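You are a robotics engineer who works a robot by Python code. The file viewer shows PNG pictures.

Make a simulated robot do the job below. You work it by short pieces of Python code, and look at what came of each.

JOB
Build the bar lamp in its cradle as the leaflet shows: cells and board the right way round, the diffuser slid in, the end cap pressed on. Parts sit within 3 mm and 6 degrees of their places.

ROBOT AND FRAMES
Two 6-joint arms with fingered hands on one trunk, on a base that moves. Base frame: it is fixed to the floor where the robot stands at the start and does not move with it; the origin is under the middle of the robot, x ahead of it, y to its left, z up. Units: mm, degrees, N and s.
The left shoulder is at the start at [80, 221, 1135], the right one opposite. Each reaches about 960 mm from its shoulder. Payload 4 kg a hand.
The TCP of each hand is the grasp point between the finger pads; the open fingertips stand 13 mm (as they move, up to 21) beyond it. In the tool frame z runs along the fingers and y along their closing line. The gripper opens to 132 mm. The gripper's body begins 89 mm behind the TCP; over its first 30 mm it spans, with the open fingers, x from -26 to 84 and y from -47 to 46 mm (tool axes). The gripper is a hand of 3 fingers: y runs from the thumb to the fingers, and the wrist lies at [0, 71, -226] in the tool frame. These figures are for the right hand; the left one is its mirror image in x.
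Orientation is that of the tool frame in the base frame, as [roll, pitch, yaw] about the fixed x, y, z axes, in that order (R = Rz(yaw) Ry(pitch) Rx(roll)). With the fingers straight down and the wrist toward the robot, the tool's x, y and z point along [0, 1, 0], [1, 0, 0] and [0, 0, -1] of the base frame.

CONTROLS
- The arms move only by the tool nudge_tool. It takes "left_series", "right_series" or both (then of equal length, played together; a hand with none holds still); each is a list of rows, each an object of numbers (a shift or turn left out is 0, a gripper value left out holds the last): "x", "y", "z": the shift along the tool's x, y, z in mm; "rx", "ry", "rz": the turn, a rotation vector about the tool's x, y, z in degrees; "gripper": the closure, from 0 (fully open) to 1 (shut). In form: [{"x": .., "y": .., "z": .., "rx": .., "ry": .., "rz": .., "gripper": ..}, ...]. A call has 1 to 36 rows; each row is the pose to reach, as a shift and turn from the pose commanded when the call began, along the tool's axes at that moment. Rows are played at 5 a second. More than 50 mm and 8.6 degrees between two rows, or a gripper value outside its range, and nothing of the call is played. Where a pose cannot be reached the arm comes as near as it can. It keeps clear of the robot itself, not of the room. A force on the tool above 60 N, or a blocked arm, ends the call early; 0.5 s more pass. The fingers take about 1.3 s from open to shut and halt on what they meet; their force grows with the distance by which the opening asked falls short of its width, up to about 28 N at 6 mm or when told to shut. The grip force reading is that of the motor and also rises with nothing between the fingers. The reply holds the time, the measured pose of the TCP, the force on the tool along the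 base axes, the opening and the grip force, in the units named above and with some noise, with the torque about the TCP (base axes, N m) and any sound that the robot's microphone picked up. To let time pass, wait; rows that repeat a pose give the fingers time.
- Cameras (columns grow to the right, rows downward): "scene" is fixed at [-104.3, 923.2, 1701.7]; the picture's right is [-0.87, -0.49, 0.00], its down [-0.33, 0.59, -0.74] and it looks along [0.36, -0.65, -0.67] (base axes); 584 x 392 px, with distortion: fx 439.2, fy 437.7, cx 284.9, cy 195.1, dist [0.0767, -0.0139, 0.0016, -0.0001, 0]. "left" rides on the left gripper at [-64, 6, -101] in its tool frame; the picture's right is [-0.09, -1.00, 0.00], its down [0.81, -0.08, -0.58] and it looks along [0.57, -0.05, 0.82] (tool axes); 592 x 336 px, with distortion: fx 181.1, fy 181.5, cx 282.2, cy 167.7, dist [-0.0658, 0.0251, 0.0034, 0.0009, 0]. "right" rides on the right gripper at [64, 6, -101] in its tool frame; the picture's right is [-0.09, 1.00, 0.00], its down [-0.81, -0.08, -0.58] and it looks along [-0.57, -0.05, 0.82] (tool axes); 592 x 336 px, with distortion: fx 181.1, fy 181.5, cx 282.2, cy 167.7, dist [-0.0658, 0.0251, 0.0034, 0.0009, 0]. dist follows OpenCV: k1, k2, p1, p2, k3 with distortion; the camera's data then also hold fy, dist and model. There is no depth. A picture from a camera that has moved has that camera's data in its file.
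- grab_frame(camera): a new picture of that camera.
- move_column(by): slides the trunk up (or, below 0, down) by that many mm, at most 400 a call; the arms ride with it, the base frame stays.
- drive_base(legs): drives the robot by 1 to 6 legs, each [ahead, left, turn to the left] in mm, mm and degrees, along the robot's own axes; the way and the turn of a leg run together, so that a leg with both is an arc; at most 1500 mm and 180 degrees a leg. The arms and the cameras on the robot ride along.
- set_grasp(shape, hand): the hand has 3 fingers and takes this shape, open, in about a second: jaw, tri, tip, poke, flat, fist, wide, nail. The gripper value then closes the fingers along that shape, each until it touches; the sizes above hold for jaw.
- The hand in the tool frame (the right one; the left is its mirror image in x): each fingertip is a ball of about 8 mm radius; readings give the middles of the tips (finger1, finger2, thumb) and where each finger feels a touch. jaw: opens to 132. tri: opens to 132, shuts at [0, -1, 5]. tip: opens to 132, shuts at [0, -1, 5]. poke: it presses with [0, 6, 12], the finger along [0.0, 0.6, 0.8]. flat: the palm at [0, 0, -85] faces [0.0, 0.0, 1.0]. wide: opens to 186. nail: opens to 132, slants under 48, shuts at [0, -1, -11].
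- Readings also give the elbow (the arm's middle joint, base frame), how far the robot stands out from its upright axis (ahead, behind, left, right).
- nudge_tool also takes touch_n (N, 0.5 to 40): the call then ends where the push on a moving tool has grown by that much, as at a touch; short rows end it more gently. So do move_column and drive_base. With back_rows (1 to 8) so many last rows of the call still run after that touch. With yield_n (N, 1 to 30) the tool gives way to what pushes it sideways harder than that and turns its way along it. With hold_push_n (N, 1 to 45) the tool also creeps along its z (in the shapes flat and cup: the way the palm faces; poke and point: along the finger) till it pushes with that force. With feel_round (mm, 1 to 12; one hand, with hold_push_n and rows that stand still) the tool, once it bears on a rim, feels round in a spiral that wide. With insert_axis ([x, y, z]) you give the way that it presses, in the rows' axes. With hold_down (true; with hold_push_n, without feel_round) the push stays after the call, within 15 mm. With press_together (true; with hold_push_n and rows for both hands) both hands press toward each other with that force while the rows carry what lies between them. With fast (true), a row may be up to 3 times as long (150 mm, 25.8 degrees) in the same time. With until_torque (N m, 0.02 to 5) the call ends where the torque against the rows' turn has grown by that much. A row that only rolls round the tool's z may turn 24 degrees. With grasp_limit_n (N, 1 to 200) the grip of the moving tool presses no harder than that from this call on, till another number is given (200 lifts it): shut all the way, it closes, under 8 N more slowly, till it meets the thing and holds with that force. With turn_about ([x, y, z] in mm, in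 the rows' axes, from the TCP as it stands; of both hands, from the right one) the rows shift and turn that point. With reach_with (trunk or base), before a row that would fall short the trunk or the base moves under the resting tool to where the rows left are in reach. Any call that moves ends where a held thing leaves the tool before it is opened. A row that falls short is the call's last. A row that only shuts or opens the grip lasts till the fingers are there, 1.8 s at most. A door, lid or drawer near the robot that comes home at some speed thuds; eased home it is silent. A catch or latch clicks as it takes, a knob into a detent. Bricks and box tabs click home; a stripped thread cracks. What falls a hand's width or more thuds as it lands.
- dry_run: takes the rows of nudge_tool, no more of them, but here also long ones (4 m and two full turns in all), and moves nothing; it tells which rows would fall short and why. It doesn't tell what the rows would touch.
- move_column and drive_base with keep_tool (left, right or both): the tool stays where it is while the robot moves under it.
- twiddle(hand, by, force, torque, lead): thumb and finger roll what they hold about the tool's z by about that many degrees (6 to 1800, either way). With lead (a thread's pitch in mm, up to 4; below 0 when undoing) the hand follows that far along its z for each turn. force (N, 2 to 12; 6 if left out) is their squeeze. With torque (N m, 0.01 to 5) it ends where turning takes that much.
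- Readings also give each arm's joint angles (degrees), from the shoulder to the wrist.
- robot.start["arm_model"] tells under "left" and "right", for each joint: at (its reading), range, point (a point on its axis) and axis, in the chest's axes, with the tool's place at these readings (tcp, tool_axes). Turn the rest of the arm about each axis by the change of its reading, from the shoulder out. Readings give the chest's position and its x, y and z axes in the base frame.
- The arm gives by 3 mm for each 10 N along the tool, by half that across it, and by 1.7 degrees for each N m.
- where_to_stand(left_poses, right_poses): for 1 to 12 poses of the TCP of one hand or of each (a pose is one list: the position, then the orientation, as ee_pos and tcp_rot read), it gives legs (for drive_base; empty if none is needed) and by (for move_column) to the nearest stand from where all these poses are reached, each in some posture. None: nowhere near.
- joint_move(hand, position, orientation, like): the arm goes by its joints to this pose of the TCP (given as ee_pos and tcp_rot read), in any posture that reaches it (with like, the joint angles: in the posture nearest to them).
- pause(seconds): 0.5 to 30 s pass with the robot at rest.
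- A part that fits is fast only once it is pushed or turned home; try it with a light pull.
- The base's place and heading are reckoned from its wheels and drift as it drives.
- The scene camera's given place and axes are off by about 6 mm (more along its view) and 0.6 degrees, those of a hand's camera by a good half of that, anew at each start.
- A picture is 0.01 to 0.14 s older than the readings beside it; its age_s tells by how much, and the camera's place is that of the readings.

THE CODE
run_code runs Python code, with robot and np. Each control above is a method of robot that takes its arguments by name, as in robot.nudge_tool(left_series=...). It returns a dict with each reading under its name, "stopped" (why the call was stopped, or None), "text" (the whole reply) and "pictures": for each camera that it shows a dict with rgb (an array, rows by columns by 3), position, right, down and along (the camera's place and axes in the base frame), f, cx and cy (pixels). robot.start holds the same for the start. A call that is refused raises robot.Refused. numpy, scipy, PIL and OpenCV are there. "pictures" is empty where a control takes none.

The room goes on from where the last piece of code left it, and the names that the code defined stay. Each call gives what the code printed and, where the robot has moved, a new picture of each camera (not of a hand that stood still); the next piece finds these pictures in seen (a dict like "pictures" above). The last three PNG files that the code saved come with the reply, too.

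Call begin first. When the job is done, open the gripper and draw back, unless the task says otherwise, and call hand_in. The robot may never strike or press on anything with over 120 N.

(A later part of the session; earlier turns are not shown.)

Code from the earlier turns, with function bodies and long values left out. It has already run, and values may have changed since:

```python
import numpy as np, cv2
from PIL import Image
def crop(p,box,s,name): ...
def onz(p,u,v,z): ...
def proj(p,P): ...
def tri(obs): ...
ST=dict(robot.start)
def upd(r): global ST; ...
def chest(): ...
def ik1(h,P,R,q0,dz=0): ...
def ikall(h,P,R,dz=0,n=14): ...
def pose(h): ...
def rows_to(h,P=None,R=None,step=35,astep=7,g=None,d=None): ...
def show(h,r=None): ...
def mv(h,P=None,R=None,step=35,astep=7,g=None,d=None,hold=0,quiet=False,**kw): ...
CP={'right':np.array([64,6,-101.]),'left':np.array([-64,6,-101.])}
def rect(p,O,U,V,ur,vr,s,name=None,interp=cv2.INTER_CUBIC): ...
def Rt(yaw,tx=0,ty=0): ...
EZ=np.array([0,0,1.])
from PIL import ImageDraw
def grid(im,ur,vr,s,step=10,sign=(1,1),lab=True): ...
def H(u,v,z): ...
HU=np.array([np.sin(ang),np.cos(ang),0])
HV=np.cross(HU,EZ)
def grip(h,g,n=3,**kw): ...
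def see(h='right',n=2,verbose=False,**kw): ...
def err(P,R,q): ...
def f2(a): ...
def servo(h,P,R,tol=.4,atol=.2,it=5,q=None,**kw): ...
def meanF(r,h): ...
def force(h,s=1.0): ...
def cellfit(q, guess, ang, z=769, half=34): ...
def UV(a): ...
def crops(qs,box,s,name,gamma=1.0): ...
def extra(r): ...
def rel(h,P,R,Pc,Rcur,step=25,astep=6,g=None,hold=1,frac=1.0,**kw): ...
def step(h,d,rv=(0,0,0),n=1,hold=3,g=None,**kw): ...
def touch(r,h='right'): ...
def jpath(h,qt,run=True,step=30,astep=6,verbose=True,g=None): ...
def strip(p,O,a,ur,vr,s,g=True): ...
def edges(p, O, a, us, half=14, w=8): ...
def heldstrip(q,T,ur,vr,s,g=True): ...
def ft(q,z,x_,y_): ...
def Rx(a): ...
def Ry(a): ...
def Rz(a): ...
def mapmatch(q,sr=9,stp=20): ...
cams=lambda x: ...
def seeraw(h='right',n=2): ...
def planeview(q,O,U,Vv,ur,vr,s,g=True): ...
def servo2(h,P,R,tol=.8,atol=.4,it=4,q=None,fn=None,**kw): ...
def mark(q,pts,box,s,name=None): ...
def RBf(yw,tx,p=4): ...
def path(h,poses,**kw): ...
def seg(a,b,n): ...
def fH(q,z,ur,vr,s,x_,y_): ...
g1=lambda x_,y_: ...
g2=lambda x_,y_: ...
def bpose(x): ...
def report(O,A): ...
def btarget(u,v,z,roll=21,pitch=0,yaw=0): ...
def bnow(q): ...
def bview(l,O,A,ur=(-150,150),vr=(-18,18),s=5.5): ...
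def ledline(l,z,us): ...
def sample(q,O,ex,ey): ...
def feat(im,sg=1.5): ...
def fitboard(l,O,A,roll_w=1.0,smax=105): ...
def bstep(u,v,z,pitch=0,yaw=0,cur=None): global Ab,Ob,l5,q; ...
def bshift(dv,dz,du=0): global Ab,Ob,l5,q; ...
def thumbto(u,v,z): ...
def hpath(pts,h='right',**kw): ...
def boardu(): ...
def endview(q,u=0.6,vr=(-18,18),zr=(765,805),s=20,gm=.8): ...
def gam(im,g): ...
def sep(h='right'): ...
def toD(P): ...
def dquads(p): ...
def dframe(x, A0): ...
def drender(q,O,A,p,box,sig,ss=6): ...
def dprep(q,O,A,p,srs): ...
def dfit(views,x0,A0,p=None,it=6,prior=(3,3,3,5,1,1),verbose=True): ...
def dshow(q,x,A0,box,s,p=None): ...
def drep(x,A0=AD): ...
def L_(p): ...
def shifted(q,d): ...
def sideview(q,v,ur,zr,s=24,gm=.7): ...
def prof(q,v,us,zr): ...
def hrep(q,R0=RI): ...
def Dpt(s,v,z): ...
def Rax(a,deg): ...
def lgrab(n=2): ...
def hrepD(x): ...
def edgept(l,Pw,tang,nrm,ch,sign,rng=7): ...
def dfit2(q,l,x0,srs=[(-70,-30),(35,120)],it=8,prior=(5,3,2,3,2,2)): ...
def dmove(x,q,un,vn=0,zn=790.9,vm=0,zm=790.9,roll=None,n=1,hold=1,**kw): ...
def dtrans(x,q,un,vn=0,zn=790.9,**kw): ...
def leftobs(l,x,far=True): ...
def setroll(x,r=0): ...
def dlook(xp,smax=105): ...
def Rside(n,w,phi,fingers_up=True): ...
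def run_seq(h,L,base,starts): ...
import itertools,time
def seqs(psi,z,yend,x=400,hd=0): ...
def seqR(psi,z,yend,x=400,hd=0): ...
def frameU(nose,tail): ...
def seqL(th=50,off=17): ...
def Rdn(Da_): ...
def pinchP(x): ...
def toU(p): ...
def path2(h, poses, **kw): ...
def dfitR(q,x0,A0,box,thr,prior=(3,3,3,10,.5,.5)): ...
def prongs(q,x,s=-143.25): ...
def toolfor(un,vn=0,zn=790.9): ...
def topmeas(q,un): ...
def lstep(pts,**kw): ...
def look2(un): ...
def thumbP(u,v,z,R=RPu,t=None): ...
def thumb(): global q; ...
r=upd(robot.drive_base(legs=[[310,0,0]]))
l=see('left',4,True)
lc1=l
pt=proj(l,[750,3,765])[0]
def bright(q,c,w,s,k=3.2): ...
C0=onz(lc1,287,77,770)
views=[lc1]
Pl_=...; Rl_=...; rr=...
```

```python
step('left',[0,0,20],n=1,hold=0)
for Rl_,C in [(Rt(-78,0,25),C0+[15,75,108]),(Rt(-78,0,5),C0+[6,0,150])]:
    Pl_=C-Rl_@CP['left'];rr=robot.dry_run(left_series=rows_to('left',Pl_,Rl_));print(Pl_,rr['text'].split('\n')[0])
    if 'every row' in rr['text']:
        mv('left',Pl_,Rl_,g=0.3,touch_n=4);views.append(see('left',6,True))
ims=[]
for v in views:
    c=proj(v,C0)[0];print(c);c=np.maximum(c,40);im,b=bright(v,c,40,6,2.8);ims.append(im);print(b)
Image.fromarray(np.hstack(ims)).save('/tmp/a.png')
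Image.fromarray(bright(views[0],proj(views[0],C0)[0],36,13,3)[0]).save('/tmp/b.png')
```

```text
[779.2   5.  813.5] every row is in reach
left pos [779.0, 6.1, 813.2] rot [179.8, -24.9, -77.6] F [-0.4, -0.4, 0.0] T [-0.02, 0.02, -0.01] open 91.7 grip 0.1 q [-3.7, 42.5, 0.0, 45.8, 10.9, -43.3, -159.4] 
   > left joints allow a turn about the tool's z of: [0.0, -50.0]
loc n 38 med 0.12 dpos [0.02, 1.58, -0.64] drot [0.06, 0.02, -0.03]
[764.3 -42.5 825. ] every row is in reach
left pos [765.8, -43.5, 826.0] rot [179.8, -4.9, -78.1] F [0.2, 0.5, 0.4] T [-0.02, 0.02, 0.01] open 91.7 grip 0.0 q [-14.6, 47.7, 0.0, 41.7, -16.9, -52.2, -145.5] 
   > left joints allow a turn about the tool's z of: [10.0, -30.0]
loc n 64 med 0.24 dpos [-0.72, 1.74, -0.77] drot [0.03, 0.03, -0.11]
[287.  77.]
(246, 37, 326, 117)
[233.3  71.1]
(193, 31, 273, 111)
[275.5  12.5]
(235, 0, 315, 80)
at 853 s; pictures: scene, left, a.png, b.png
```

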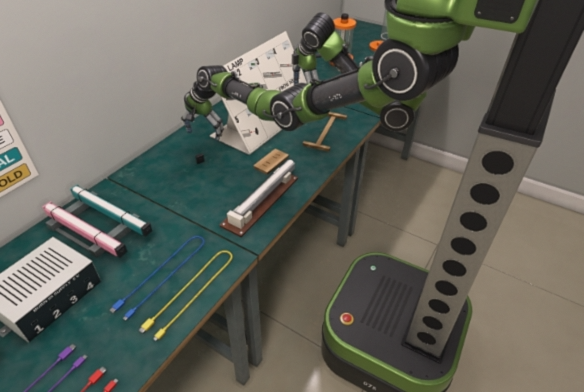

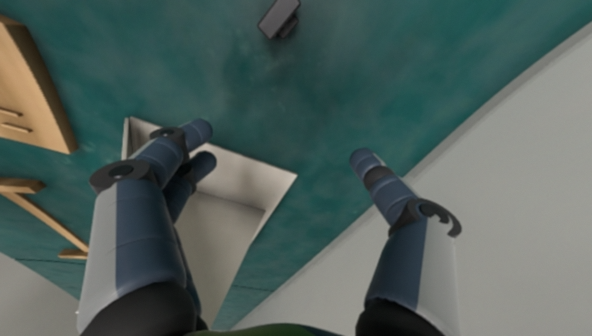

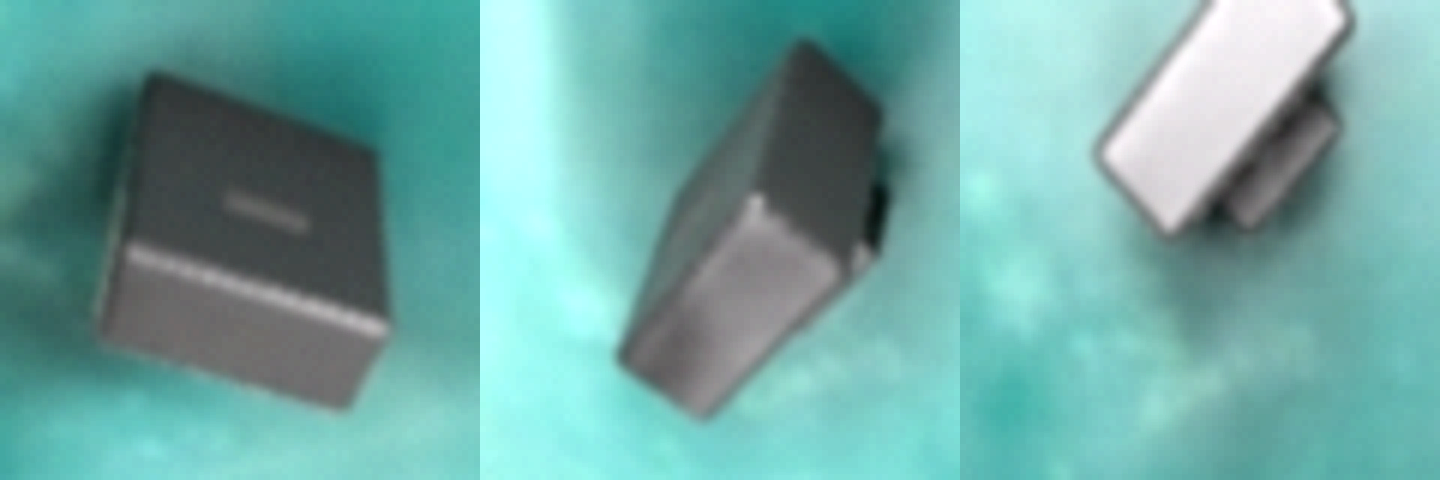

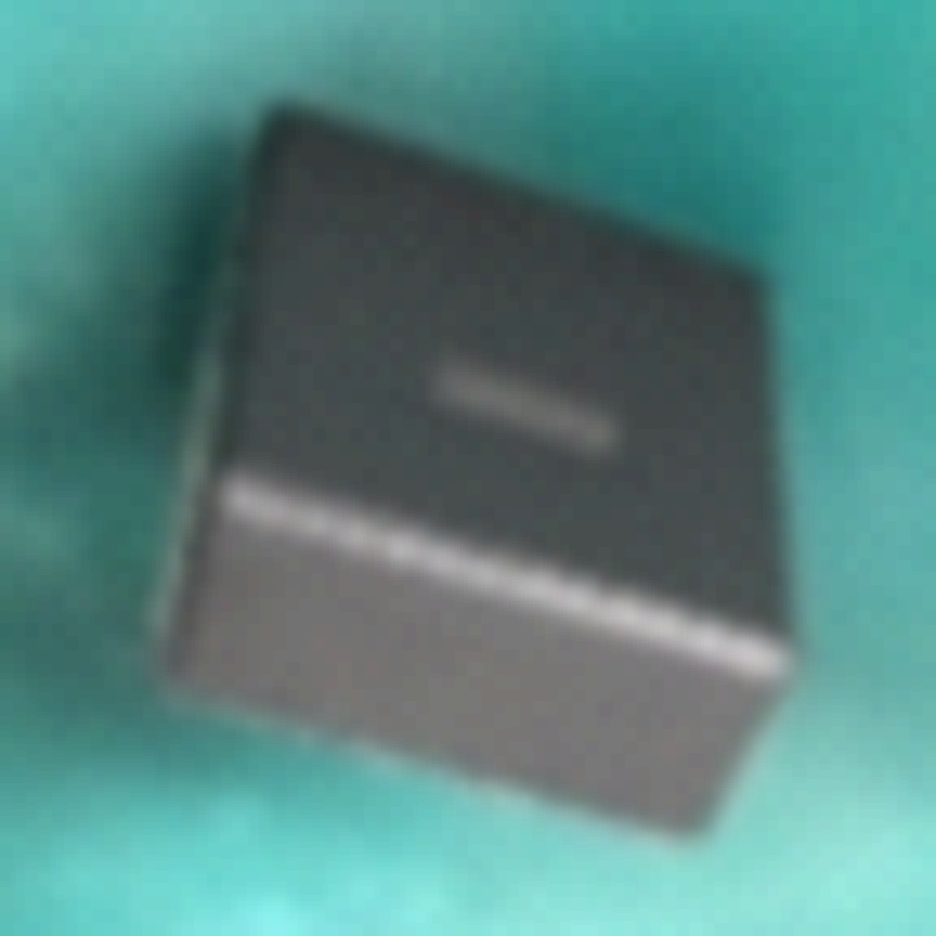

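```python
B=[(246,37),(193,31),(235,0)]
def px(i,X,Y): return (views[i],B[i][0]+(X-480*i)/6-.5,B[i][1]+Y/6-.5)
cs={'out-y':[px(0,122,248),px(1,617,355),px(2,1095,155)],'out+y':[px(0,392,326),px(1,755,195)],'in+y':[px(0,350,413),px(1,847,275),px(2,1356,20)],'in-y':[px(0,98,345),px(1,705,424),px(2,1170,241)],'bot out+y':[px(0,379,148),px(1,805,36)]}
CC={}
for k,o in cs.items():
    X,e=tri(o);CC[k]=X;print(k,X.round(1),[a.tolist() for a in e])
print('bot out-y',onz(*px(0,150,69),750),'bot in+y',onz(*px(1,883,110),750))
cc=np.mean([CC[k] for k in ('out-y','out+y','in+y','in-y')],0);w=(CC['out+y']-CC['out-y']+CC['in+y']-CC['in-y'])/2;print(cc,np.linalg.norm(w),np.degrees(np.arctan2(w[1],w[0])),np.linalg.norm(CC['in+y']-CC['out+y']),np.linalg.norm(CC['in-y']-CC['out-y']))
wC=w*[1,1,0];wC/=np.linalg.norm(wC);nC=np.array([wC[1],-wC[0],0]);print(nC)
im=planeview(views[0],cc*[1,1,0]-5.5*nC,wC,EZ,(-20,20),(745,792),18,False);Image.fromarray(grid(np.clip(im*3.,0,255).astype(np.uint8),(-20,20),(745,792),18,2)).save('/tmp/a.png')
for Rl_,C in [(Rt(-100,0,20),cc+[45,70,95]),(Rt(-90,0,10),cc+[55,40,110]),(Rt(-78,-15,10),cc+[55,30,110])]:
    Pl_=C-Rl_@CP['left'];rr=robot.dry_run(left_series=rows_to('left',Pl_,Rl_));print(Pl_,rr['text'].split('\n')[0])
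```

```text
out-y [728.8  17.8 780.6] [[0.6, -0.9], [0.1, 0.8], [0.2, 0.1]]
out+y [741.   40.4 780.8] [[-0.2, 0.2], [-0.1, -0.3]]
in+y [750.4  35.6 781.4] [[-0.4, 0.3], [-0.0, -0.4], [0.0, -0.3]]
in-y [738.2  12.8 781.6] [[0.1, -0.1], [-0.3, 0.0], [0.3, 0.2]]
bot out+y [741.   40.4 750.2] [[-0.2, 0.2], [-0.1, -0.3]]
bot out-y [728.8  17.6 750. ] bot in+y [750.5  35.2 750. ]
[739.6  26.6 781.1] 25.77899389878702 61.77345452498103 10.56945353386377 10.67080430832209
[ 0.9 -0.5  0. ]
[774.1   2.4 803.1] left hand would fall short: row 3, 4 (row 3: joint 6 at its end (1 is at the shoulder); short by 8.0 mm and 4.0 degrees; another posture of the arm reaches the last pose; with reach_with the robot looks for a place from which the rows are in reach)
[800.6 -13.9 802.8] left hand would fall short: row 2 (row 2: the arm is stretched; short by 12.0 mm and 3.0 degrees; the last pose is in reach with the trunk moved by -50.0 mm; with reach_with the robot looks for a place from which the rows are in reach)
[791.4 -26.1 804.6] left hand would fall short: row 2, 3 (row 2: the arm is stretched; short by 12.0 mm and 5.0 degrees; the last pose is in reach with the trunk moved by -200.0 mm; with reach_with the robot looks for a place from which the rows are in reach)
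at 853 s; pictures: scene, a.png
```

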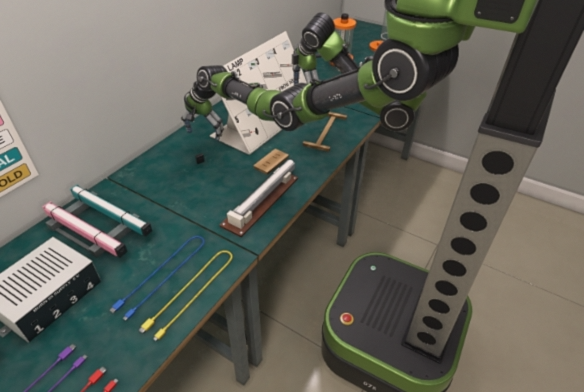

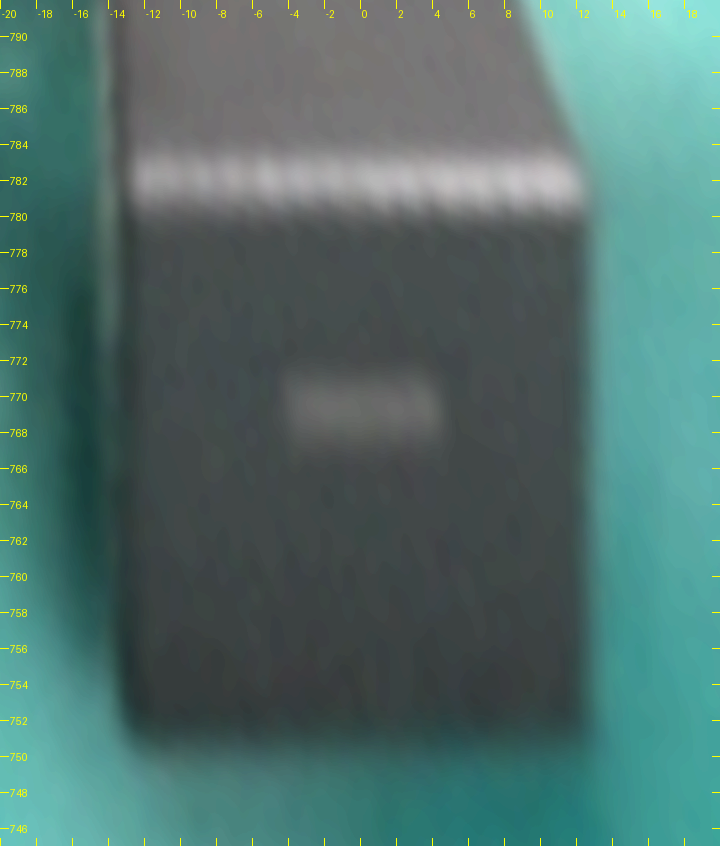

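```python
mv('left',[740,20,900],Rt(-60,0,10));mv('left',[480,260,960],Rt(-30,0,15))
for sh in ('tri','tip'):
    r=upd(robot.set_grasp(shape=sh,hand='right'));print(sh,ST['right_fingertips'],ST['right_opening'])
    for g in (.65,.8): grip('right',g,n=2,grasp_limit_n=14)
p=seeraw('right',2);Image.fromarray(p['rgb']).resize((1184,672),Image.BICUBIC).save('/tmp/a.png')
c0,_=chest();CP0=np.array([739.6,26.6,764.])
for ty in (-15,-30):
    R=Rt(-208.2,0,ty);P=CP0-4.5*R[:,2]
    for base in itertools.product((-11,),(-93,0,80,160),(1250,1320,1390)):
        m,qs=run_seq('right',[(P+[0,0,60],R),(P,R)],base,[np.array([-20,40,0,50,-50,-70,-50.])]);print(ty,base,m,qs[-1].round() if qs else None)
```

```text
left pos [739.4, 21.2, 898.1] rot [-179.6, -10.2, -60.2] F [0.3, -0.1, -0.6] T [-0.01, 0.01, -0.02] open 91.7 grip 0.1 q [-10.1, 38.0, 0.0, 70.8, -19.4, -71.7, -136.0] 
   > left joints allow a turn about the tool's z of: [30.0, -80.0]
left pos [479.6, 257.3, 960.6] rot [-179.9, -14.9, -30.3] F [-0.3, -0.3, 0.6] T [-0.02, -0.03, 0.0] open 91.7 grip 0.1 q [17.0, 6.6, 0.0, 131.4, -17.3, -98.2, -140.3] 
   > left joints allow a turn about the tool's z of: [30.0, -30.0]
tri [[12.7, 74.2, 4.4], [-11.3, 74.3, 4.8], [-0.4, -74.9, 3.0]] 131.8
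0.65 open 45.0 force 0.0 [[12.0, 30.8, 5.6], [-12.2, 30.5, 5.3], [-0.3, -31.5, 3.4]]  ['left_mean force: [0.06, -0.12, 0.23]', 'right_mean force: [0.02, 0.02, -0.01]', "right joints allow a turn about the tool's z of: [20.0, -30.0]"]
0.8 open 27.2 force 0.0 [[11.5, 21.2, 5.4], [-11.9, 20.7, 5.7], [0.0, -22.3, 3.5]]  ['left_mean force: [0.08, 0.01, -0.05]', 'right_mean force: [-0.13, -0.09, -0.03]', "right joints allow a turn about the tool's z of: [20.0, -30.0]"]
tip [[11.8, 71.1, 6.1], [-11.4, 71.2, 5.8], [0.1, -74.5, 3.2]] 129.8
0.65 open 46.5 force 0.1 [[12.2, 29.3, 4.6], [-11.6, 30.8, 5.3], [0.3, -31.9, 4.1]]  ['left_mean force: [-0.03, 0.19, -0.24]', 'right_mean force: [0.24, 0.01, 0.07]', "right joints allow a turn about the tool's z of: [20.0, -30.0]"]
0.8 open 26.4 force 0.1 [[12.2, 21.9, 6.0], [-13.0, 21.4, 5.2], [0.1, -22.4, 3.9]]  ['left_mean force: [-0.2, -0.01, -0.11]', 'right_mean force: [-0.14, 0.1, 0.11]', "right joints allow a turn about the tool's z of: [20.0, -30.0]"]
-15 (-11, -93, 1250) -1 None
-15 (-11, -93, 1320) -1 None
-15 (-11, -93, 1390) -1 None
-15 (-11, 0, 1250) -1 None
-15 (-11, 0, 1320) -1 None
-15 (-11, 0, 1390) -1 None
-15 (-11, 80, 1250) -1 None
-15 (-11, 80, 1320) -1 None
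-15 (-11, 80, 1390) -1 None
-15 (-11, 160, 1250) -1 None
-15 (-11, 160, 1320) -1 None
-15 (-11, 160, 1390) -1 None
-30 (-11, -93, 1250) -1 None
-30 (-11, -93, 1320) -1 None
-30 (-11, -93, 1390) -1 None
-30 (-11, 0, 1250) -1 None
-30 (-11, 0, 1320) -1 None
-30 (-11, 0, 1390) -1 None
-30 (-11, 80, 1250) -1 None
-30 (-11, 80, 1320) -1 None
-30 (-11, 80, 1390) -1 None
-30 (-11, 160, 1250) 7 [ -19.   47.    0.   39.  -47. -100.  -35.]
-30 (-11, 160, 1320) -1 None
-30 (-11, 160, 1390) -1 None
at 867 s; pictures: scene, right, left, a.png
```

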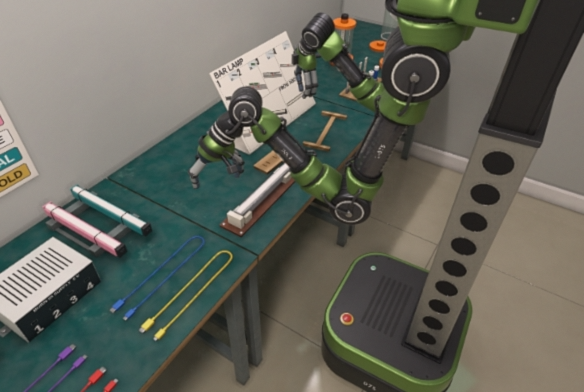

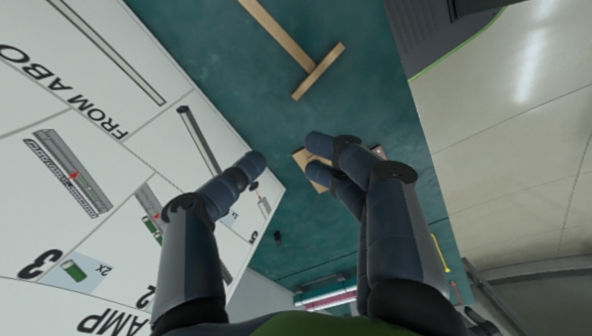

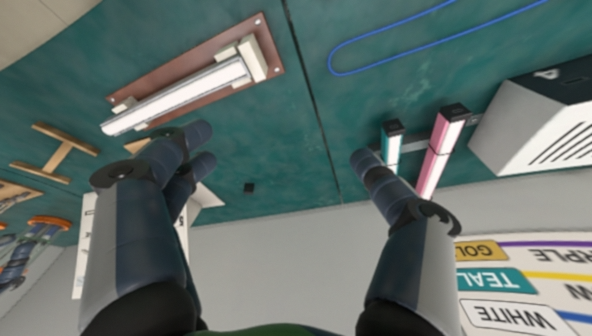

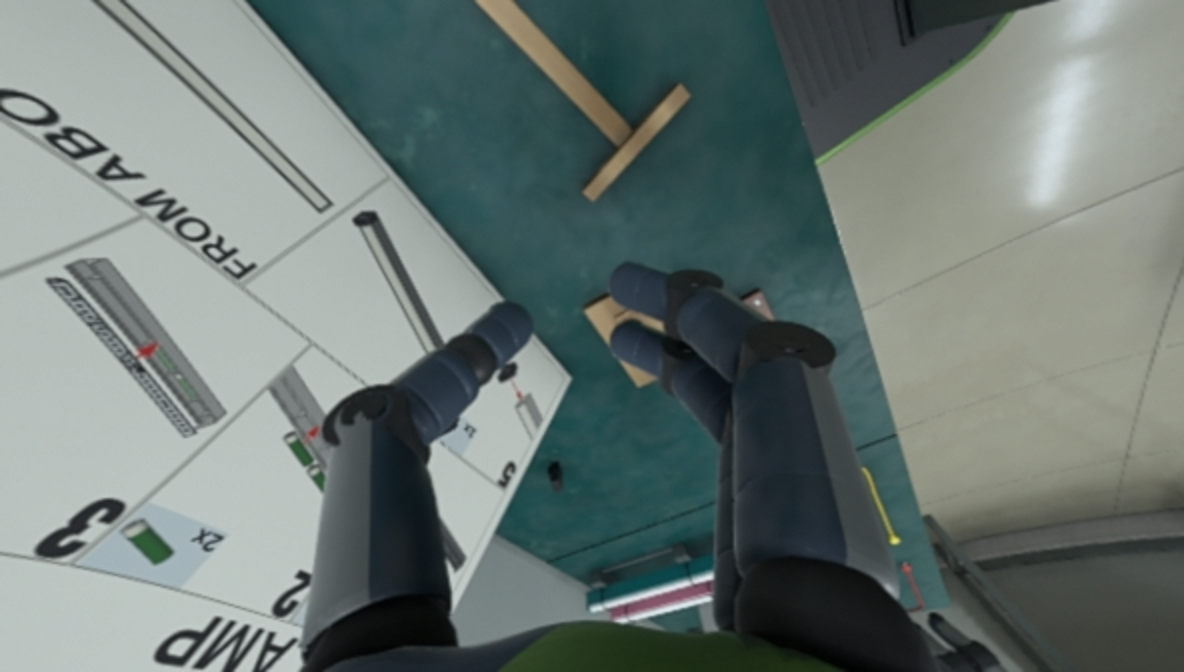

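```python
upd(robot.set_grasp(shape='jaw',hand='right'))
def Rcap(n,p=15):
    c,s=np.cos(np.radians(p)),np.sin(np.radians(p));z=n*c-EZ*s;x=-n*s-EZ*c;return np.c_[x,np.cross(z,x),z]
CG=np.array([739.6,26.6,771.0]);RC=Rcap(nC);PC=CG-4.8*RC[:,2]
RCi=Rcap(HU);PCi=H(-5.2,0,791.4)-4.8*RCi[:,2]
c0,_=chest()
for base in [(-11,-93,1319),(-11,-93,1200),(-100,-93,1200),(-150,50,1200)]:
    print('pick',base,[a.round().tolist() for a in ikall('left',PC-(np.array(base)-c0),RC,n=12)])
for base in [(-11,-93,1319),(-150,-250,1250),(-200,-400,1200),(-200,-550,1200),(-100,-400,1319),(-280,-400,1200)]:
    print('ins',base,[a.round().tolist() for a in ikall('left',PCi-(np.array(base)-c0),RCi,n=12)])
print(ST['left_joint angles'])
```

```text
pick (-11, -93, 1319) [[8.0, 30.0, 0.0, 34.0, -95.0, 73.0, 166.0], [8.0, 30.0, 0.0, 34.0, 85.0, -73.0, -14.0]]
pick (-11, -93, 1200) [[8.0, 21.0, 0.0, 70.0, -102.0, 77.0, -167.0], [8.0, 21.0, 0.0, 70.0, 78.0, -77.0, 13.0]]
pick (-100, -93, 1200) [[7.0, 41.0, 0.0, 36.0, 82.0, -74.0, -0.0]]
pick (-150, 50, 1200) []
ins (-11, -93, 1319) [[-56.0, 29.0, 0.0, 40.0, 105.0, 97.0, 33.0], [-56.0, 29.0, 0.0, 40.0, -75.0, -97.0, -147.0]]
ins (-150, -250, 1250) [[-32.0, 21.0, 0.0, 65.0, 101.0, 78.0, 12.0], [-32.0, 21.0, 0.0, 65.0, -79.0, -78.0, -168.0]]
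ins (-200, -400, 1200) [[-14.0, 18.0, 0.0, 78.0, 106.0, 62.0, -3.0]]
ins (-200, -550, 1200) [[3.0, 15.0, 0.0, 82.0, 113.0, 46.0, -12.0], [3.0, 15.0, 0.0, 82.0, -67.0, -46.0, 168.0]]
ins (-100, -400, 1319) [[-18.0, 5.0, 0.0, 75.0, 98.0, 63.0, 15.0], [-18.0, 5.0, 0.0, 75.0, -82.0, -62.0, -165.0]]
ins (-280, -400, 1200) [[-12.0, 32.0, 0.0, 56.0, 102.0, 58.0, 5.0]]
[17.0, 6.7, 0.0, 131.3, -17.4, -98.2, -140.3]
at 868 s; pictures: scene, right
```

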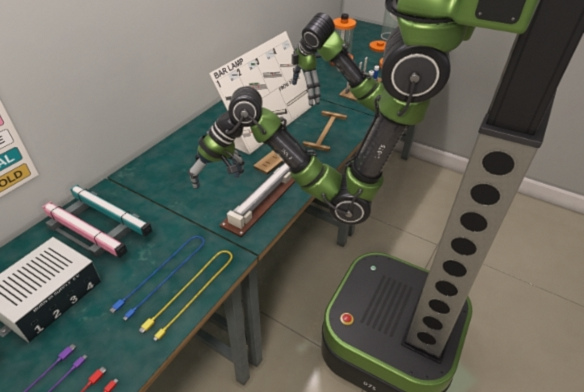

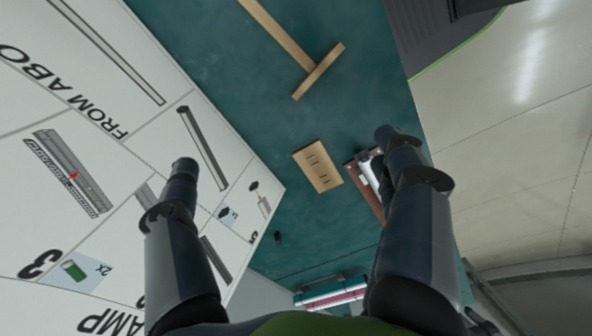

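```python
r=upd(robot.move_column(by=-25));print(ST['chest position'])
Ppre=PC-60*nC+[0,0,110]
qt,e=ik1('left',Ppre,RC,[8,25,0,60,80,-75,0]);print(qt,e)
T=jpath('left',qt,run=False)
pts=np.array([(0,0,15),(-84,0,-100),(0,71,-226),(0,60,-45),(0,-60,-45)])
print([ (np.array([P+R@p for p in pts])[:,2].min().round(),np.array([P+R@p for p in pts])[:,1].min().round(),np.array([P+R@p for p in pts])[:,0].max().round()) for P,R in T[::25]])
```

```text
[-11.0, -93.4, 1293.7]
[ 12.1  13.1   0.   83.9  77.4 -82.7  18.4] 3.8821368413110423e-13
n 34 path [[478.0, 256.0, 937.0], [531.0, 193.0, 924.0], [570.0, 141.0, 926.0], [602.0, 104.0, 935.0], [628.0, 83.0, 943.0], [649.0, 74.0, 943.0], [667.0, 70.0, 935.0], [679.0, 68.0, 917.0], [683.0, 62.0, 894.0]]
[(np.float64(922.0), np.float64(210.0), np.float64(498.0)), (np.float64(912.0), np.float64(165.0), np.float64(536.0)), (np.float64(915.0), np.float64(128.0), np.float64(572.0)), (np.float64(904.0), np.float64(98.0), np.float64(605.0)), (np.float64(893.0), np.float64(74.0), np.float64(635.0)), (np.float64(888.0), np.float64(64.0), np.float64(660.0)), (np.float64(887.0), np.float64(62.0), np.float64(681.0)), (np.float64(889.0), np.float64(42.0), np.float64(694.0)), (np.float64(878.0), np.float64(25.0), np.float64(695.0))]
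at 868 s; pictures: scene, right, left
```

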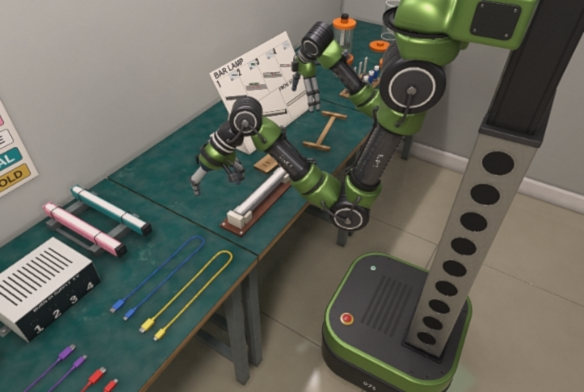

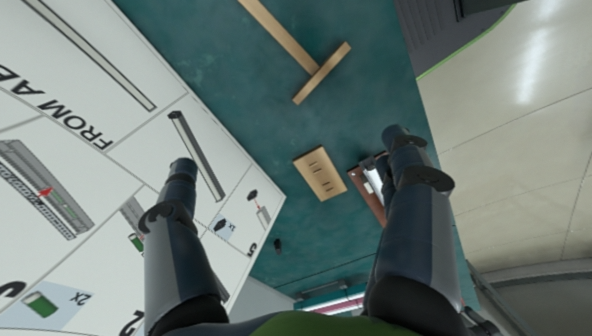

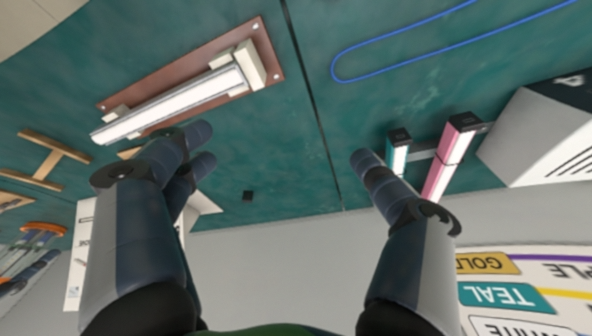

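```python
jpath('left',qt,verbose=False,g=0.62)
mv('left',PC-30*nC+[0,0,30],RC,step=20,touch_n=5)
l=see('left',4,True);print(err(PC-30*nC+[0,0,30],RC,l),ST['left_elbow'])
CW,CT,CH=26.4,11.0,31.8
def capPts(C,n,up=EZ):
    w=np.cross(up,n);return np.array([C+a*CT/2*n+b*CW/2*w+c*CH*up for a in(-1,1) for b in(-1,1) for c in(0,1)])
CB=np.array([739.6,26.6,749.9])
def capshow(q,pts,w=35,s=12,k=2.5):
    uv=proj(q,pts);c=uv.mean(0);im,box=bright(q,c,w,s,k);I=Image.fromarray(im);d=ImageDraw.Draw(I)
    for u,v in uv: X=(u-box[0]+.5)*s;Y=(v-box[1]+.5)*s;d.ellipse([X-3,Y-3,X+3,Y+3],fill=(255,0,0))
    return np.array(I)
Image.fromarray(capshow(l,capPts(CB,nC))).save('/tmp/a.png')
```

```text
left pos [683.9, 58.3, 881.9] rot [-178.9, 74.9, 152.8] F [-1.5, -0.7, 0.3] T [0.01, 0.0, 0.01] open 50.2 grip 0.1 q [12.2, 13.2, 0.0, 83.6, 77.7, -82.7, 18.2] 
left pos [710.0, 42.7, 800.7] rot [179.3, 75.3, 151.3] F [0.1, 1.1, 0.0] T [-0.02, 0.01, 0.0] open 50.2 grip 0.0 q [9.8, 18.6, 0.0, 62.4, 80.5, -76.8, 2.5] 
   > left joints allow a turn about the tool's z of: [180.0, -110.0]
loc n 37 med 0.25 dpos [-1.84, -0.41, 1.14] drot [-0.01, -0.05, -0.07]
(array([ 0.8,  0.3, -0.4]), array([ 0. ,  0.3, -0.4])) [222.5, 151.2, 951.8]
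at 880 s; pictures: scene, left, a.png
```

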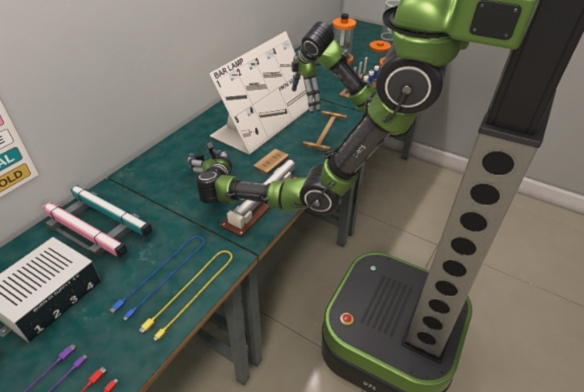

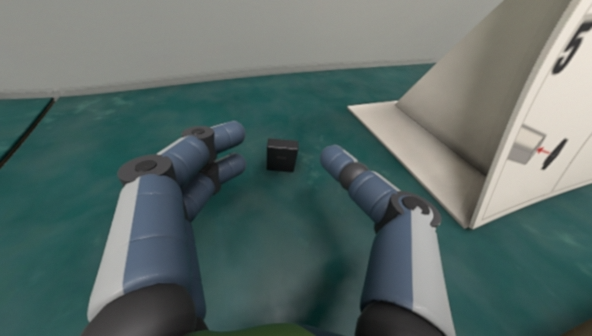

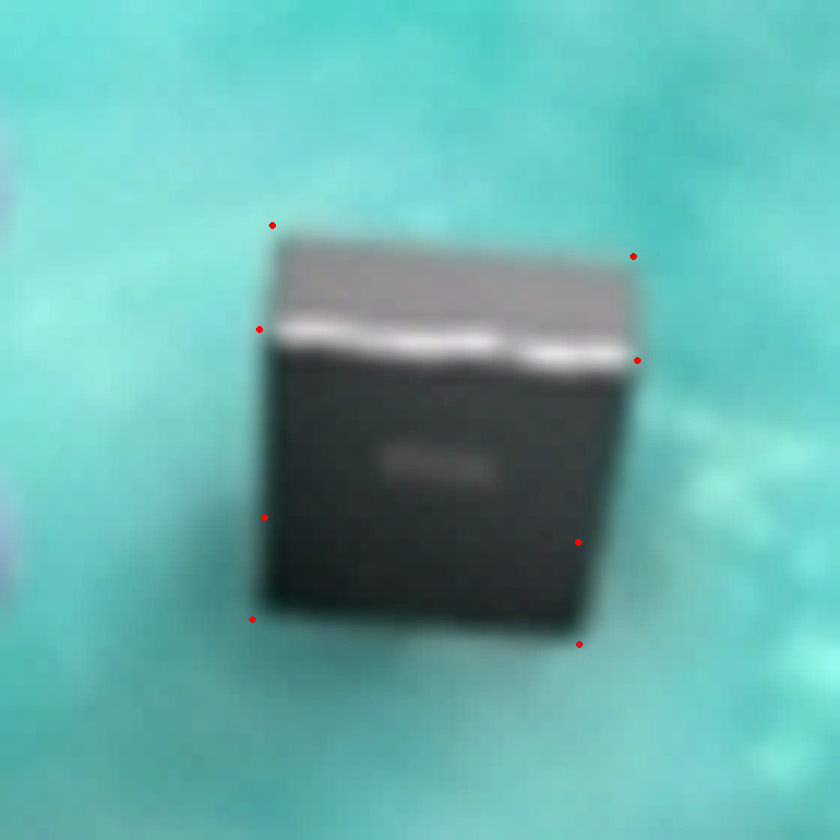

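```python
CG=np.array([739.6,26.6,770.7]);PC=CG-4.7*RC[:,2]
rel('left',PC-14*nC+[0,0,5],RC,*l['tool'],step=10,g=0.68,touch_n=3);l=see('left',2,True)
rel('left',PC+[0,0,1.5],RC,*l['tool'],step=5,touch_n=3);l=see('left',2,True)
for i in range(6):
    e,a=err(PC,RC,l);print(f2(e),f2(a),ST['left_ft_force'])
    if abs(e[2])<.45 and abs(e@nC)<.5 and abs(e@wC)<1.2 and np.abs(a).max()<.6: break
    rel('left',PC,RC,*l['tool'],frac=.8);l=see('left',2)
print(force('left',.5),ST['text'].count('left_touch'),ST['left_fingertips'])
P,R=l['tool'];print([np.round([(P+R@t-CB)@nC,(P+R@t-CB)@wC,(P+R@t-CB)[2]],1) for t in np.array(ST['left_fingertips'])])
Image.fromarray(capshow(l,capPts(CB,nC),55,8)).save('/tmp/a.png');lC0=l
```

```text
loc n 13 med 0.29 dpos [-1.34, 0.12, 0.42] drot [-0.02, -0.01, 0.01]
loc n 12 med 0.18 dpos [-1.68, -0.66, 0.86] drot [-0.01, 0.02, -0.02]
[0.16, -1.43, -1.05] [0.0, -0.26, 0.02] [-0.6, 0.2, 0.0]
[-0.78, -0.17, -1.33] [0.16, 0.34, 0.01] [0.0, -0.1, -0.3]
[-0.16, 0.47, 0.02] [-0.2, 0.07, 0.02] [-0.5, 0.3, 0.5]
[0.2 0.1 0.1] 0 [[-13.0, 28.2, 5.6], [12.1, 29.8, 4.7], [0.3, -31.2, 3.7]]
[array([ 4.6, 27.8, 33.2]), array([-2.8, 29.5,  9.2]), array([ -0.7, -31.5,  20.6])]
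at 884 s; pictures: scene, left, a.png
```

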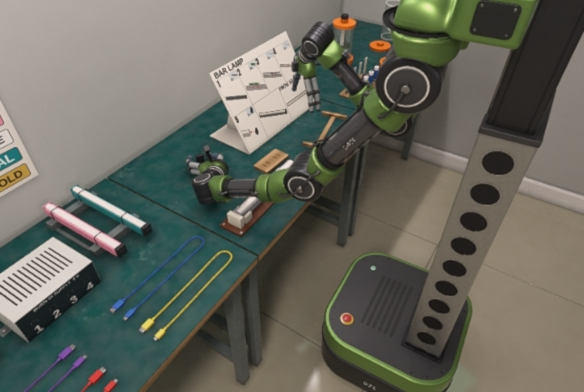

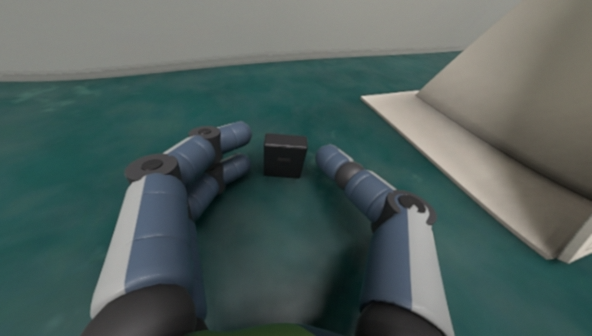

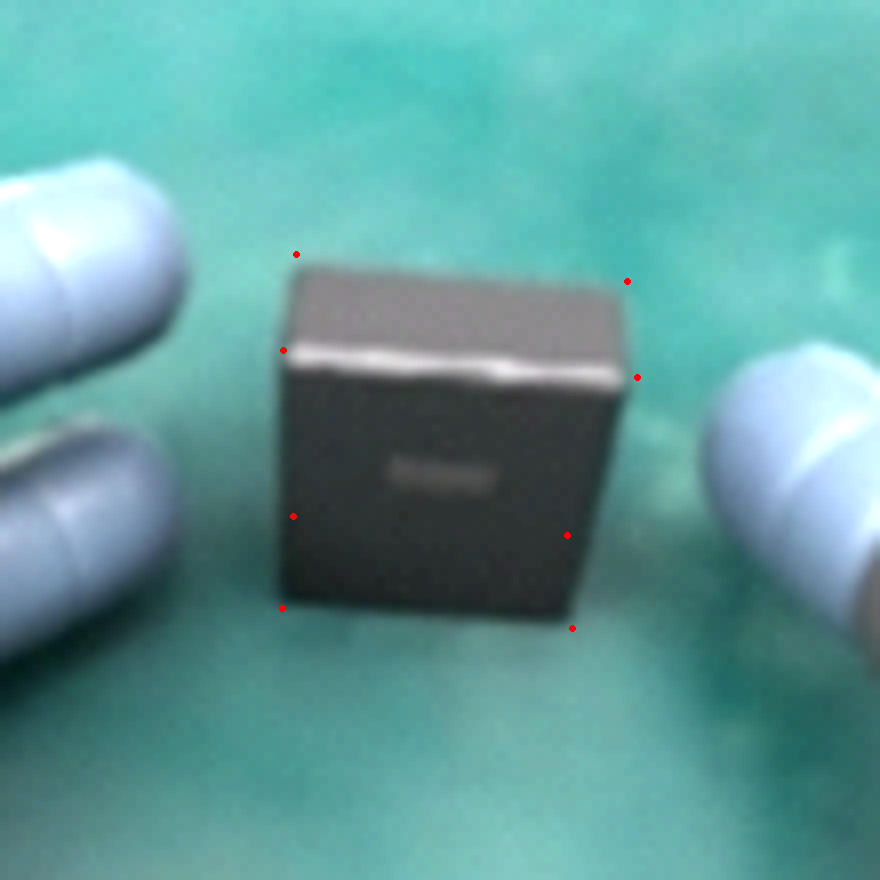

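```python
step('left',-0.6*nC+[0,0,-0.8],n=1,hold=1)
l=see('left',2);print(err(PC,RC,l),force('left',.5))
r=grip('left',1.0,n=7,grasp_limit_n=7.5)
l=see('left',3,True);P,R=l['tool']
tc=lambda p:np.round([(p-CB)@nC,(p-CB)@wC,(p-CB)[2]],1).tolist()
print([tc(P+R@t) for t in np.array(ST['left_fingertips'])],[tc(P+R@np.array(t)) for t in ST['left_touch'] if t],force('left',.5))
Image.fromarray(capshow(l,capPts(CB,nC),55,8)).save('/tmp/a.png');lC1=l
```

```text
(array([0.8, 0.1, 1. ]), array([-0.2,  0.1,  0. ])) [-0.   0.1  0.4]
1.0 open 24.1 force 7.8 [[-12.8, 19.3, 6.5], [12.7, 18.3, 5.3], [0.8, -21.1, 3.0]]  ['left_mean force: [0.09, 0.11, 0.46]', 'left_touch: [[-11.6, 13.3, 5.7], [11.9, 14.1, 5.0], [-0.4, -13.9, 4.4]]', 'right_mean force: [0.02, -0.01, 0.08]', "left joints allow a turn about the tool's z of: [170.0, -110.0]"]
loc n 12 med 0.18 dpos [-0.9, -0.24, 0.96] drot [-0.0, 0.02, -0.02]
[[4.5, 18.7, 31.6], [-3.2, 17.8, 7.3], [-2.4, -21.6, 19.2]] [[3.4, 12.7, 30.6], [-3.3, 13.6, 8.1], [-0.7, -14.4, 20.0]] [-0.1  0.2  0.4]
at 889 s; pictures: scene, left, a.png
```

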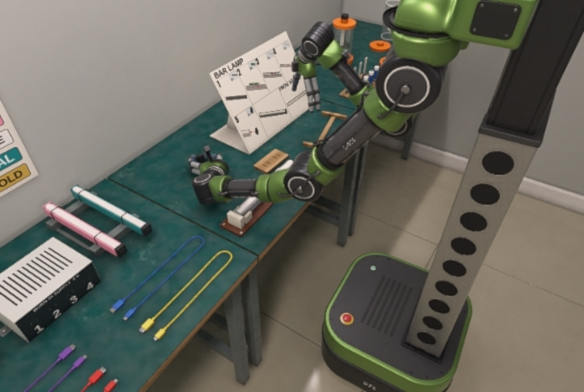

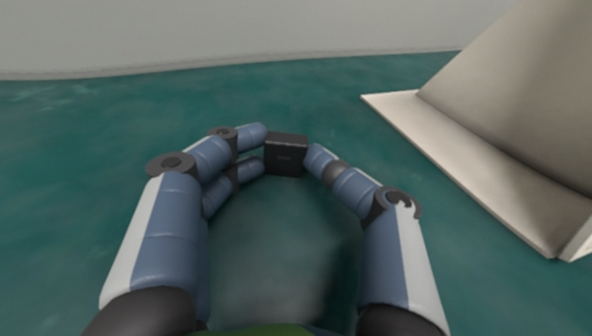

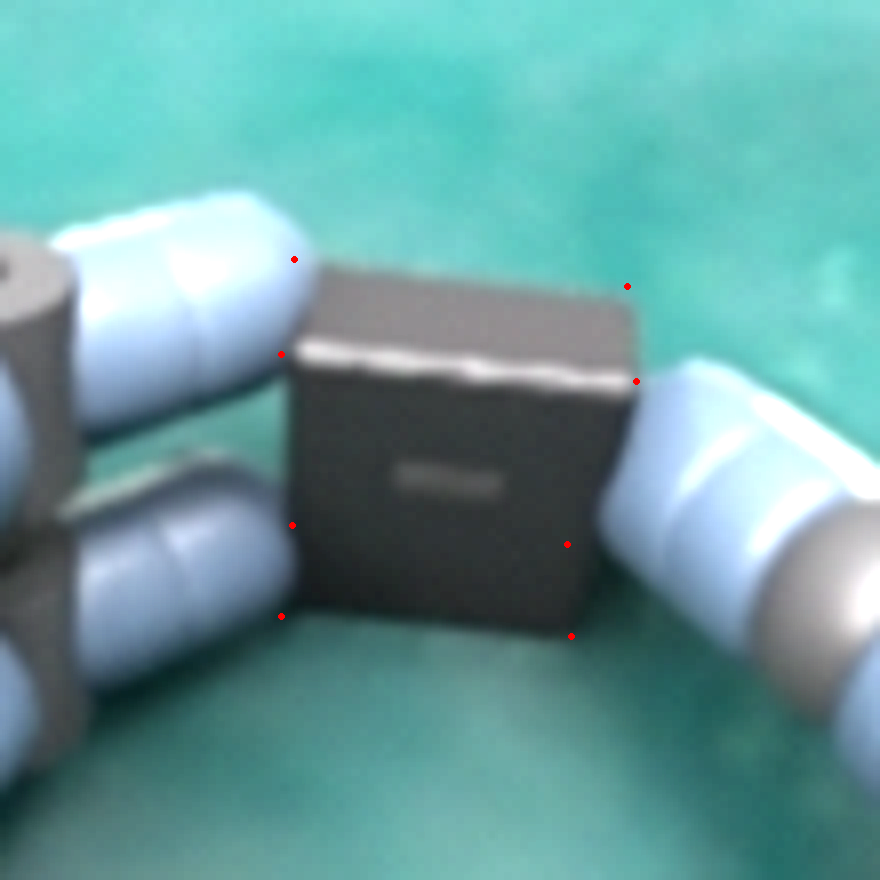

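```python
step('left',[0,0,8],n=2,hold=1)
ls=[]
for i in range(3):
    F=force('left',.5 if i==0 else 3);ls.append(seeraw('left',3));print(ST['time_s'],F,sep('left'),ST['left_grip_force'],ST['left_touch'])
Image.fromarray(np.hstack([bright(v,(286,155),30,6,2.5)[0] for v in [lC1]+ls])).save('/tmp/a.png')
```

```text
889.9 [0.2 0.  0.2] 39.9 7.6 [[-11.1, 13.1, 3.9], [11.6, 13.1, 5.1], [0.2, -14.7, 4.1]]
892.9 [-0.2  0.  -0.2] 39.6 7.9 [[-10.6, 12.4, 5.5], [12.1, 12.5, 4.6], [0.0, -14.0, 4.2]]
895.9 [ 0.1 -0.  -0. ] 39.6 7.7 [[-10.9, 11.9, 4.3], [12.2, 12.5, 4.9], [0.6, -13.8, 4.7]]
at 896 s; pictures: scene, left, a.png
```

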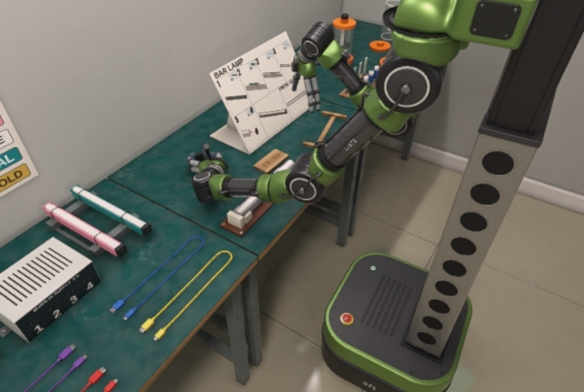

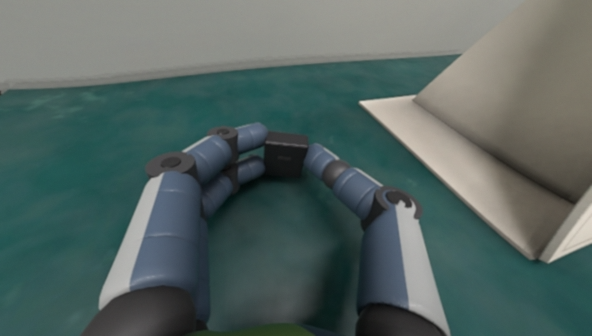

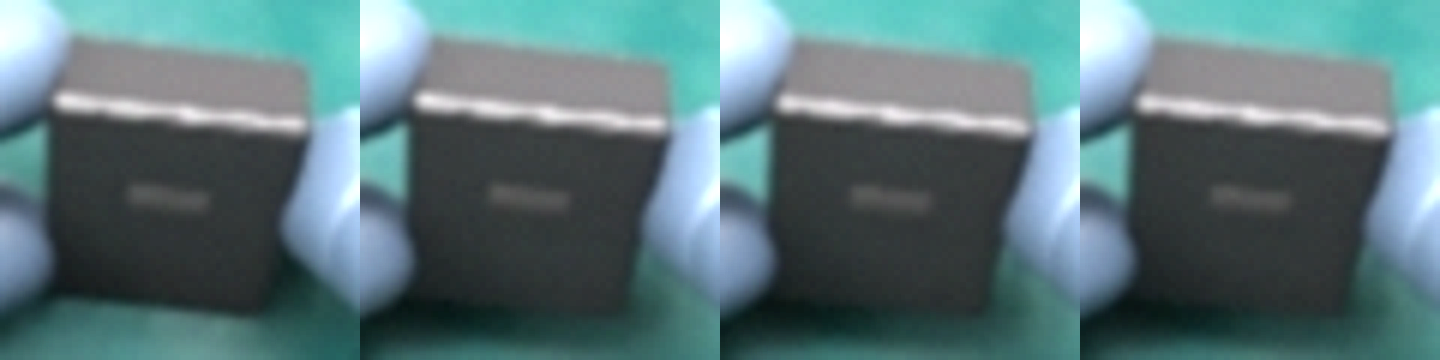

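```python
def capmeas(q,C,n,verbose=True):
    w=np.cross(EZ,n);out={}
    # highlight of the rear top edge and silhouette of the front top edge, in the top plane
    im=rect(q,C+31.2*EZ,w,n,(-16,16),(-10,10),10).astype(float);R_=im[...,0][::-1];G_=(im[...,1]-im[...,0])[::-1];ns=np.linspace(-9.9,10,R_.shape[0]);ws=np.linspace(-16,15.9,R_.shape[1])
    pts=[];fr=[]
    for w0 in np.arange(-9,9.1,1.5):
        s=np.abs(ws-w0)<1.6;p=R_[:,s].mean(1);m=(ns>-8.5)&(ns<-2);pp=np.clip(p[m]-p[m].max()+12,0,None);pts.append((w0,(pp*ns[m]).sum()/pp.sum()))
        g=np.gradient(cv2.GaussianBlur(G_[:,s].mean(1)[None],(0,0),4)[0]);m=ns>2;fr.append((w0,ns[m][g[m].argmax()]))
    a=np.polyfit(*np.array(pts).T,1);b=np.polyfit(*np.array(fr).T,1)
    im=rect(q,C-5.4*n,w,EZ,(-16,16),(14,25),10).astype(float)[...,0];im=np.clip(im-np.median(im[:,80:240])-3,0,None)[:,90:230];zz=np.linspace(25,14.1,im.shape[0]);ww=np.linspace(-7,6.9,im.shape[1])
    out=dict(rear=a[1],front=b[1],yawr=np.degrees(a[0]),yawf=np.degrees(b[0]),slotw=(im.sum(0)*ww).sum()/im.sum(),slotz=(im.sum(1)*zz).sum()/im.sum())
    if verbose: print({k:round(float(v),2) for k,v in out.items()})
    return out
print(np.cross(EZ,nC),wC)
m0=capmeas(lC0,CB,nC);m1=capmeas(lC1,CB,nC)
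for v in ls:
    P,R=v['tool'];P1,R1=lC1['tool'];vv=dict(v)
    for k in ('position','right','down','along'): vv[k]=lC1[k]
    capmeas(vv,CB,nC)
```

```text
[ 0.5  0.9 -0. ] [0.5 0.9 0. ]
{'rear': -4.95, 'front': 5.32, 'yawr': -0.58, 'yawf': 0.13, 'slotw': 0.48, 'slotz': 19.33}
{'rear': -4.59, 'front': 5.65, 'yawr': 2.1, 'yawf': 3.25, 'slotw': -0.08, 'slotz': 19.52}
{'rear': -4.57, 'front': 5.79, 'yawr': 2.15, 'yawf': 3.92, 'slotw': -0.1, 'slotz': 19.53}
{'rear': -4.83, 'front': 5.65, 'yawr': 2.07, 'yawf': 3.36, 'slotw': -0.34, 'slotz': 19.41}
{'rear': -4.82, 'front': 5.65, 'yawr': 2.06, 'yawf': 3.92, 'slotw': -0.3, 'slotz': 19.41}
at 896 s; pictures: none, as the robot has not moved
```

```python
P1,R1=lC1['tool'];nH=Rax(EZ,-2.9)@nC;CapT=(R1.T@(CB+0.3*nC-0.3*wC-P1),R1.T@np.c_[nH,np.cross(EZ,nH),EZ]);print(CapT[0])
def captool(ui,v=0,zb=770.6):
    R=np.c_[HU,-HV,EZ]@CapT[1].T;return H(ui-5.4,v,zb)-R@CapT[0],R
def hdg(a): return np.array([np.cos(np.radians(a)),np.sin(np.radians(a)),0])
P0,R0=pose('left')
mv('left',P0+[-10,5,70],R0,step=20)
rr=robot.dry_run(left_series=rows_to('left',[610,50,900],Rcap(hdg(15))));print(rr['text'].split('\n')[0])
if 'every row' in rr['text']:
    mv('left',[610,50,900],Rcap(hdg(15)),step=25,astep=5)
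    r=upd(robot.drive_base(legs=[[-170,-290,0]]));print(extra(r),ST['chest position'],ST['robot x, y, heading'],r['stopped']);show('left');show('right')
    Pt,Rt_=captool(-35,0,830)
    print(robot.dry_run(left_series=rows_to('left',Pt,Rt_))['text'])
    for P in (Pt,captool(0.5)[0]): print(ik1('left',P,Rt_,[-14,18,0,78,106,62,-3]),ik1('left',P,Rt_,[-14,18,0,78,-80,-62,-165]))
```

```text
[18.7  0.1 10.6]
left pos [725.9, 34.9, 846.8] rot [178.9, 74.9, 150.6] F [-0.5, 0.2, -0.1] T [0.0, 0.0, 0.0] open 24.4 grip 7.9 q [8.6, 19.9, 0.0, 68.5, 78.4, -77.4, 10.3] 
   > left_touch: [[-11.4, 12.0, 4.6], [11.7, 13.2, 4.8], [-0.9, -13.5, 4.1]]
   > left joints allow a turn about the tool's z of: [190.0, -110.0]
every row is in reach
left pos [610.1, 49.8, 901.7] rot [-179.3, 75.1, -164.4] F [0.0, -0.5, 0.9] T [0.05, -0.02, 0.0] open 22.7 grip 7.5 q [-11.4, -9.3, 0.0, 112.6, 30.9, -28.4, 69.2] 
   > left_touch: [[-11.2, 12.6, 5.5], [12.2, 12.0, 5.1], [-0.1, -15.0, 4.2]]
   > left joints allow a turn about the tool's z of: [310.0, -20.0]
[] [-183.9, -379.4, 1294.8] [-186.7, -377.2, -0.2] None
left pos [437.8, -239.2, 902.0] rot [-179.8, 74.9, -165.2] F [0.0, 0.1, -1.0] T [-0.01, 0.0, 0.01] open 24.4 grip 7.6 q [-11.4, -9.3, 0.0, 112.6, 31.0, -28.4, 69.1] 
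right pos [314.5, -539.1, 933.1] rot [180.0, 0.2, -125.2] F [0.1, 0.3, -0.1] T [0.0, -0.04, 0.01] open 131.9 grip 0.1 q [-16.0, 12.0, 0.0, 124.9, -31.1, -106.2, -146.3] 
left hand would fall short: row 8, 9, 10, 11 (row 8: joint 6 at its end (1 is at the shoulder); short by 3.0 mm and 2.0 degrees; another posture of the arm reaches the last pose; with reach_with the robot looks for a place from which the rows are in reach)
left fingertips at the last pose, as now bent (base frame): [[423.0, -118.0, 861.0], [422.0, -124.0, 837.0], [462.0, -123.0, 849.0]]
(array([-21.1,  20.2,   0. ,  68.4, 101.9,  70. ,   6.9]), np.float64(3.2173167011532187e-13)) (array([ -21.2,   20.5,    0. ,   67.5,  -78.9,  -70.1, -172. ]), np.float64(2.496363849084142))
(array([-17.2,  21. ,   0. ,  57. ,  97.3,  64.4,  17.5]), np.float64(1.2278662828129783e-11)) (array([ -17.2,   21. ,    0. ,   57. ,  -82.7,  -64.4, -162.5]), np.float64(4.728030099206441e-13))
at 902 s; pictures: scene, right, left
```

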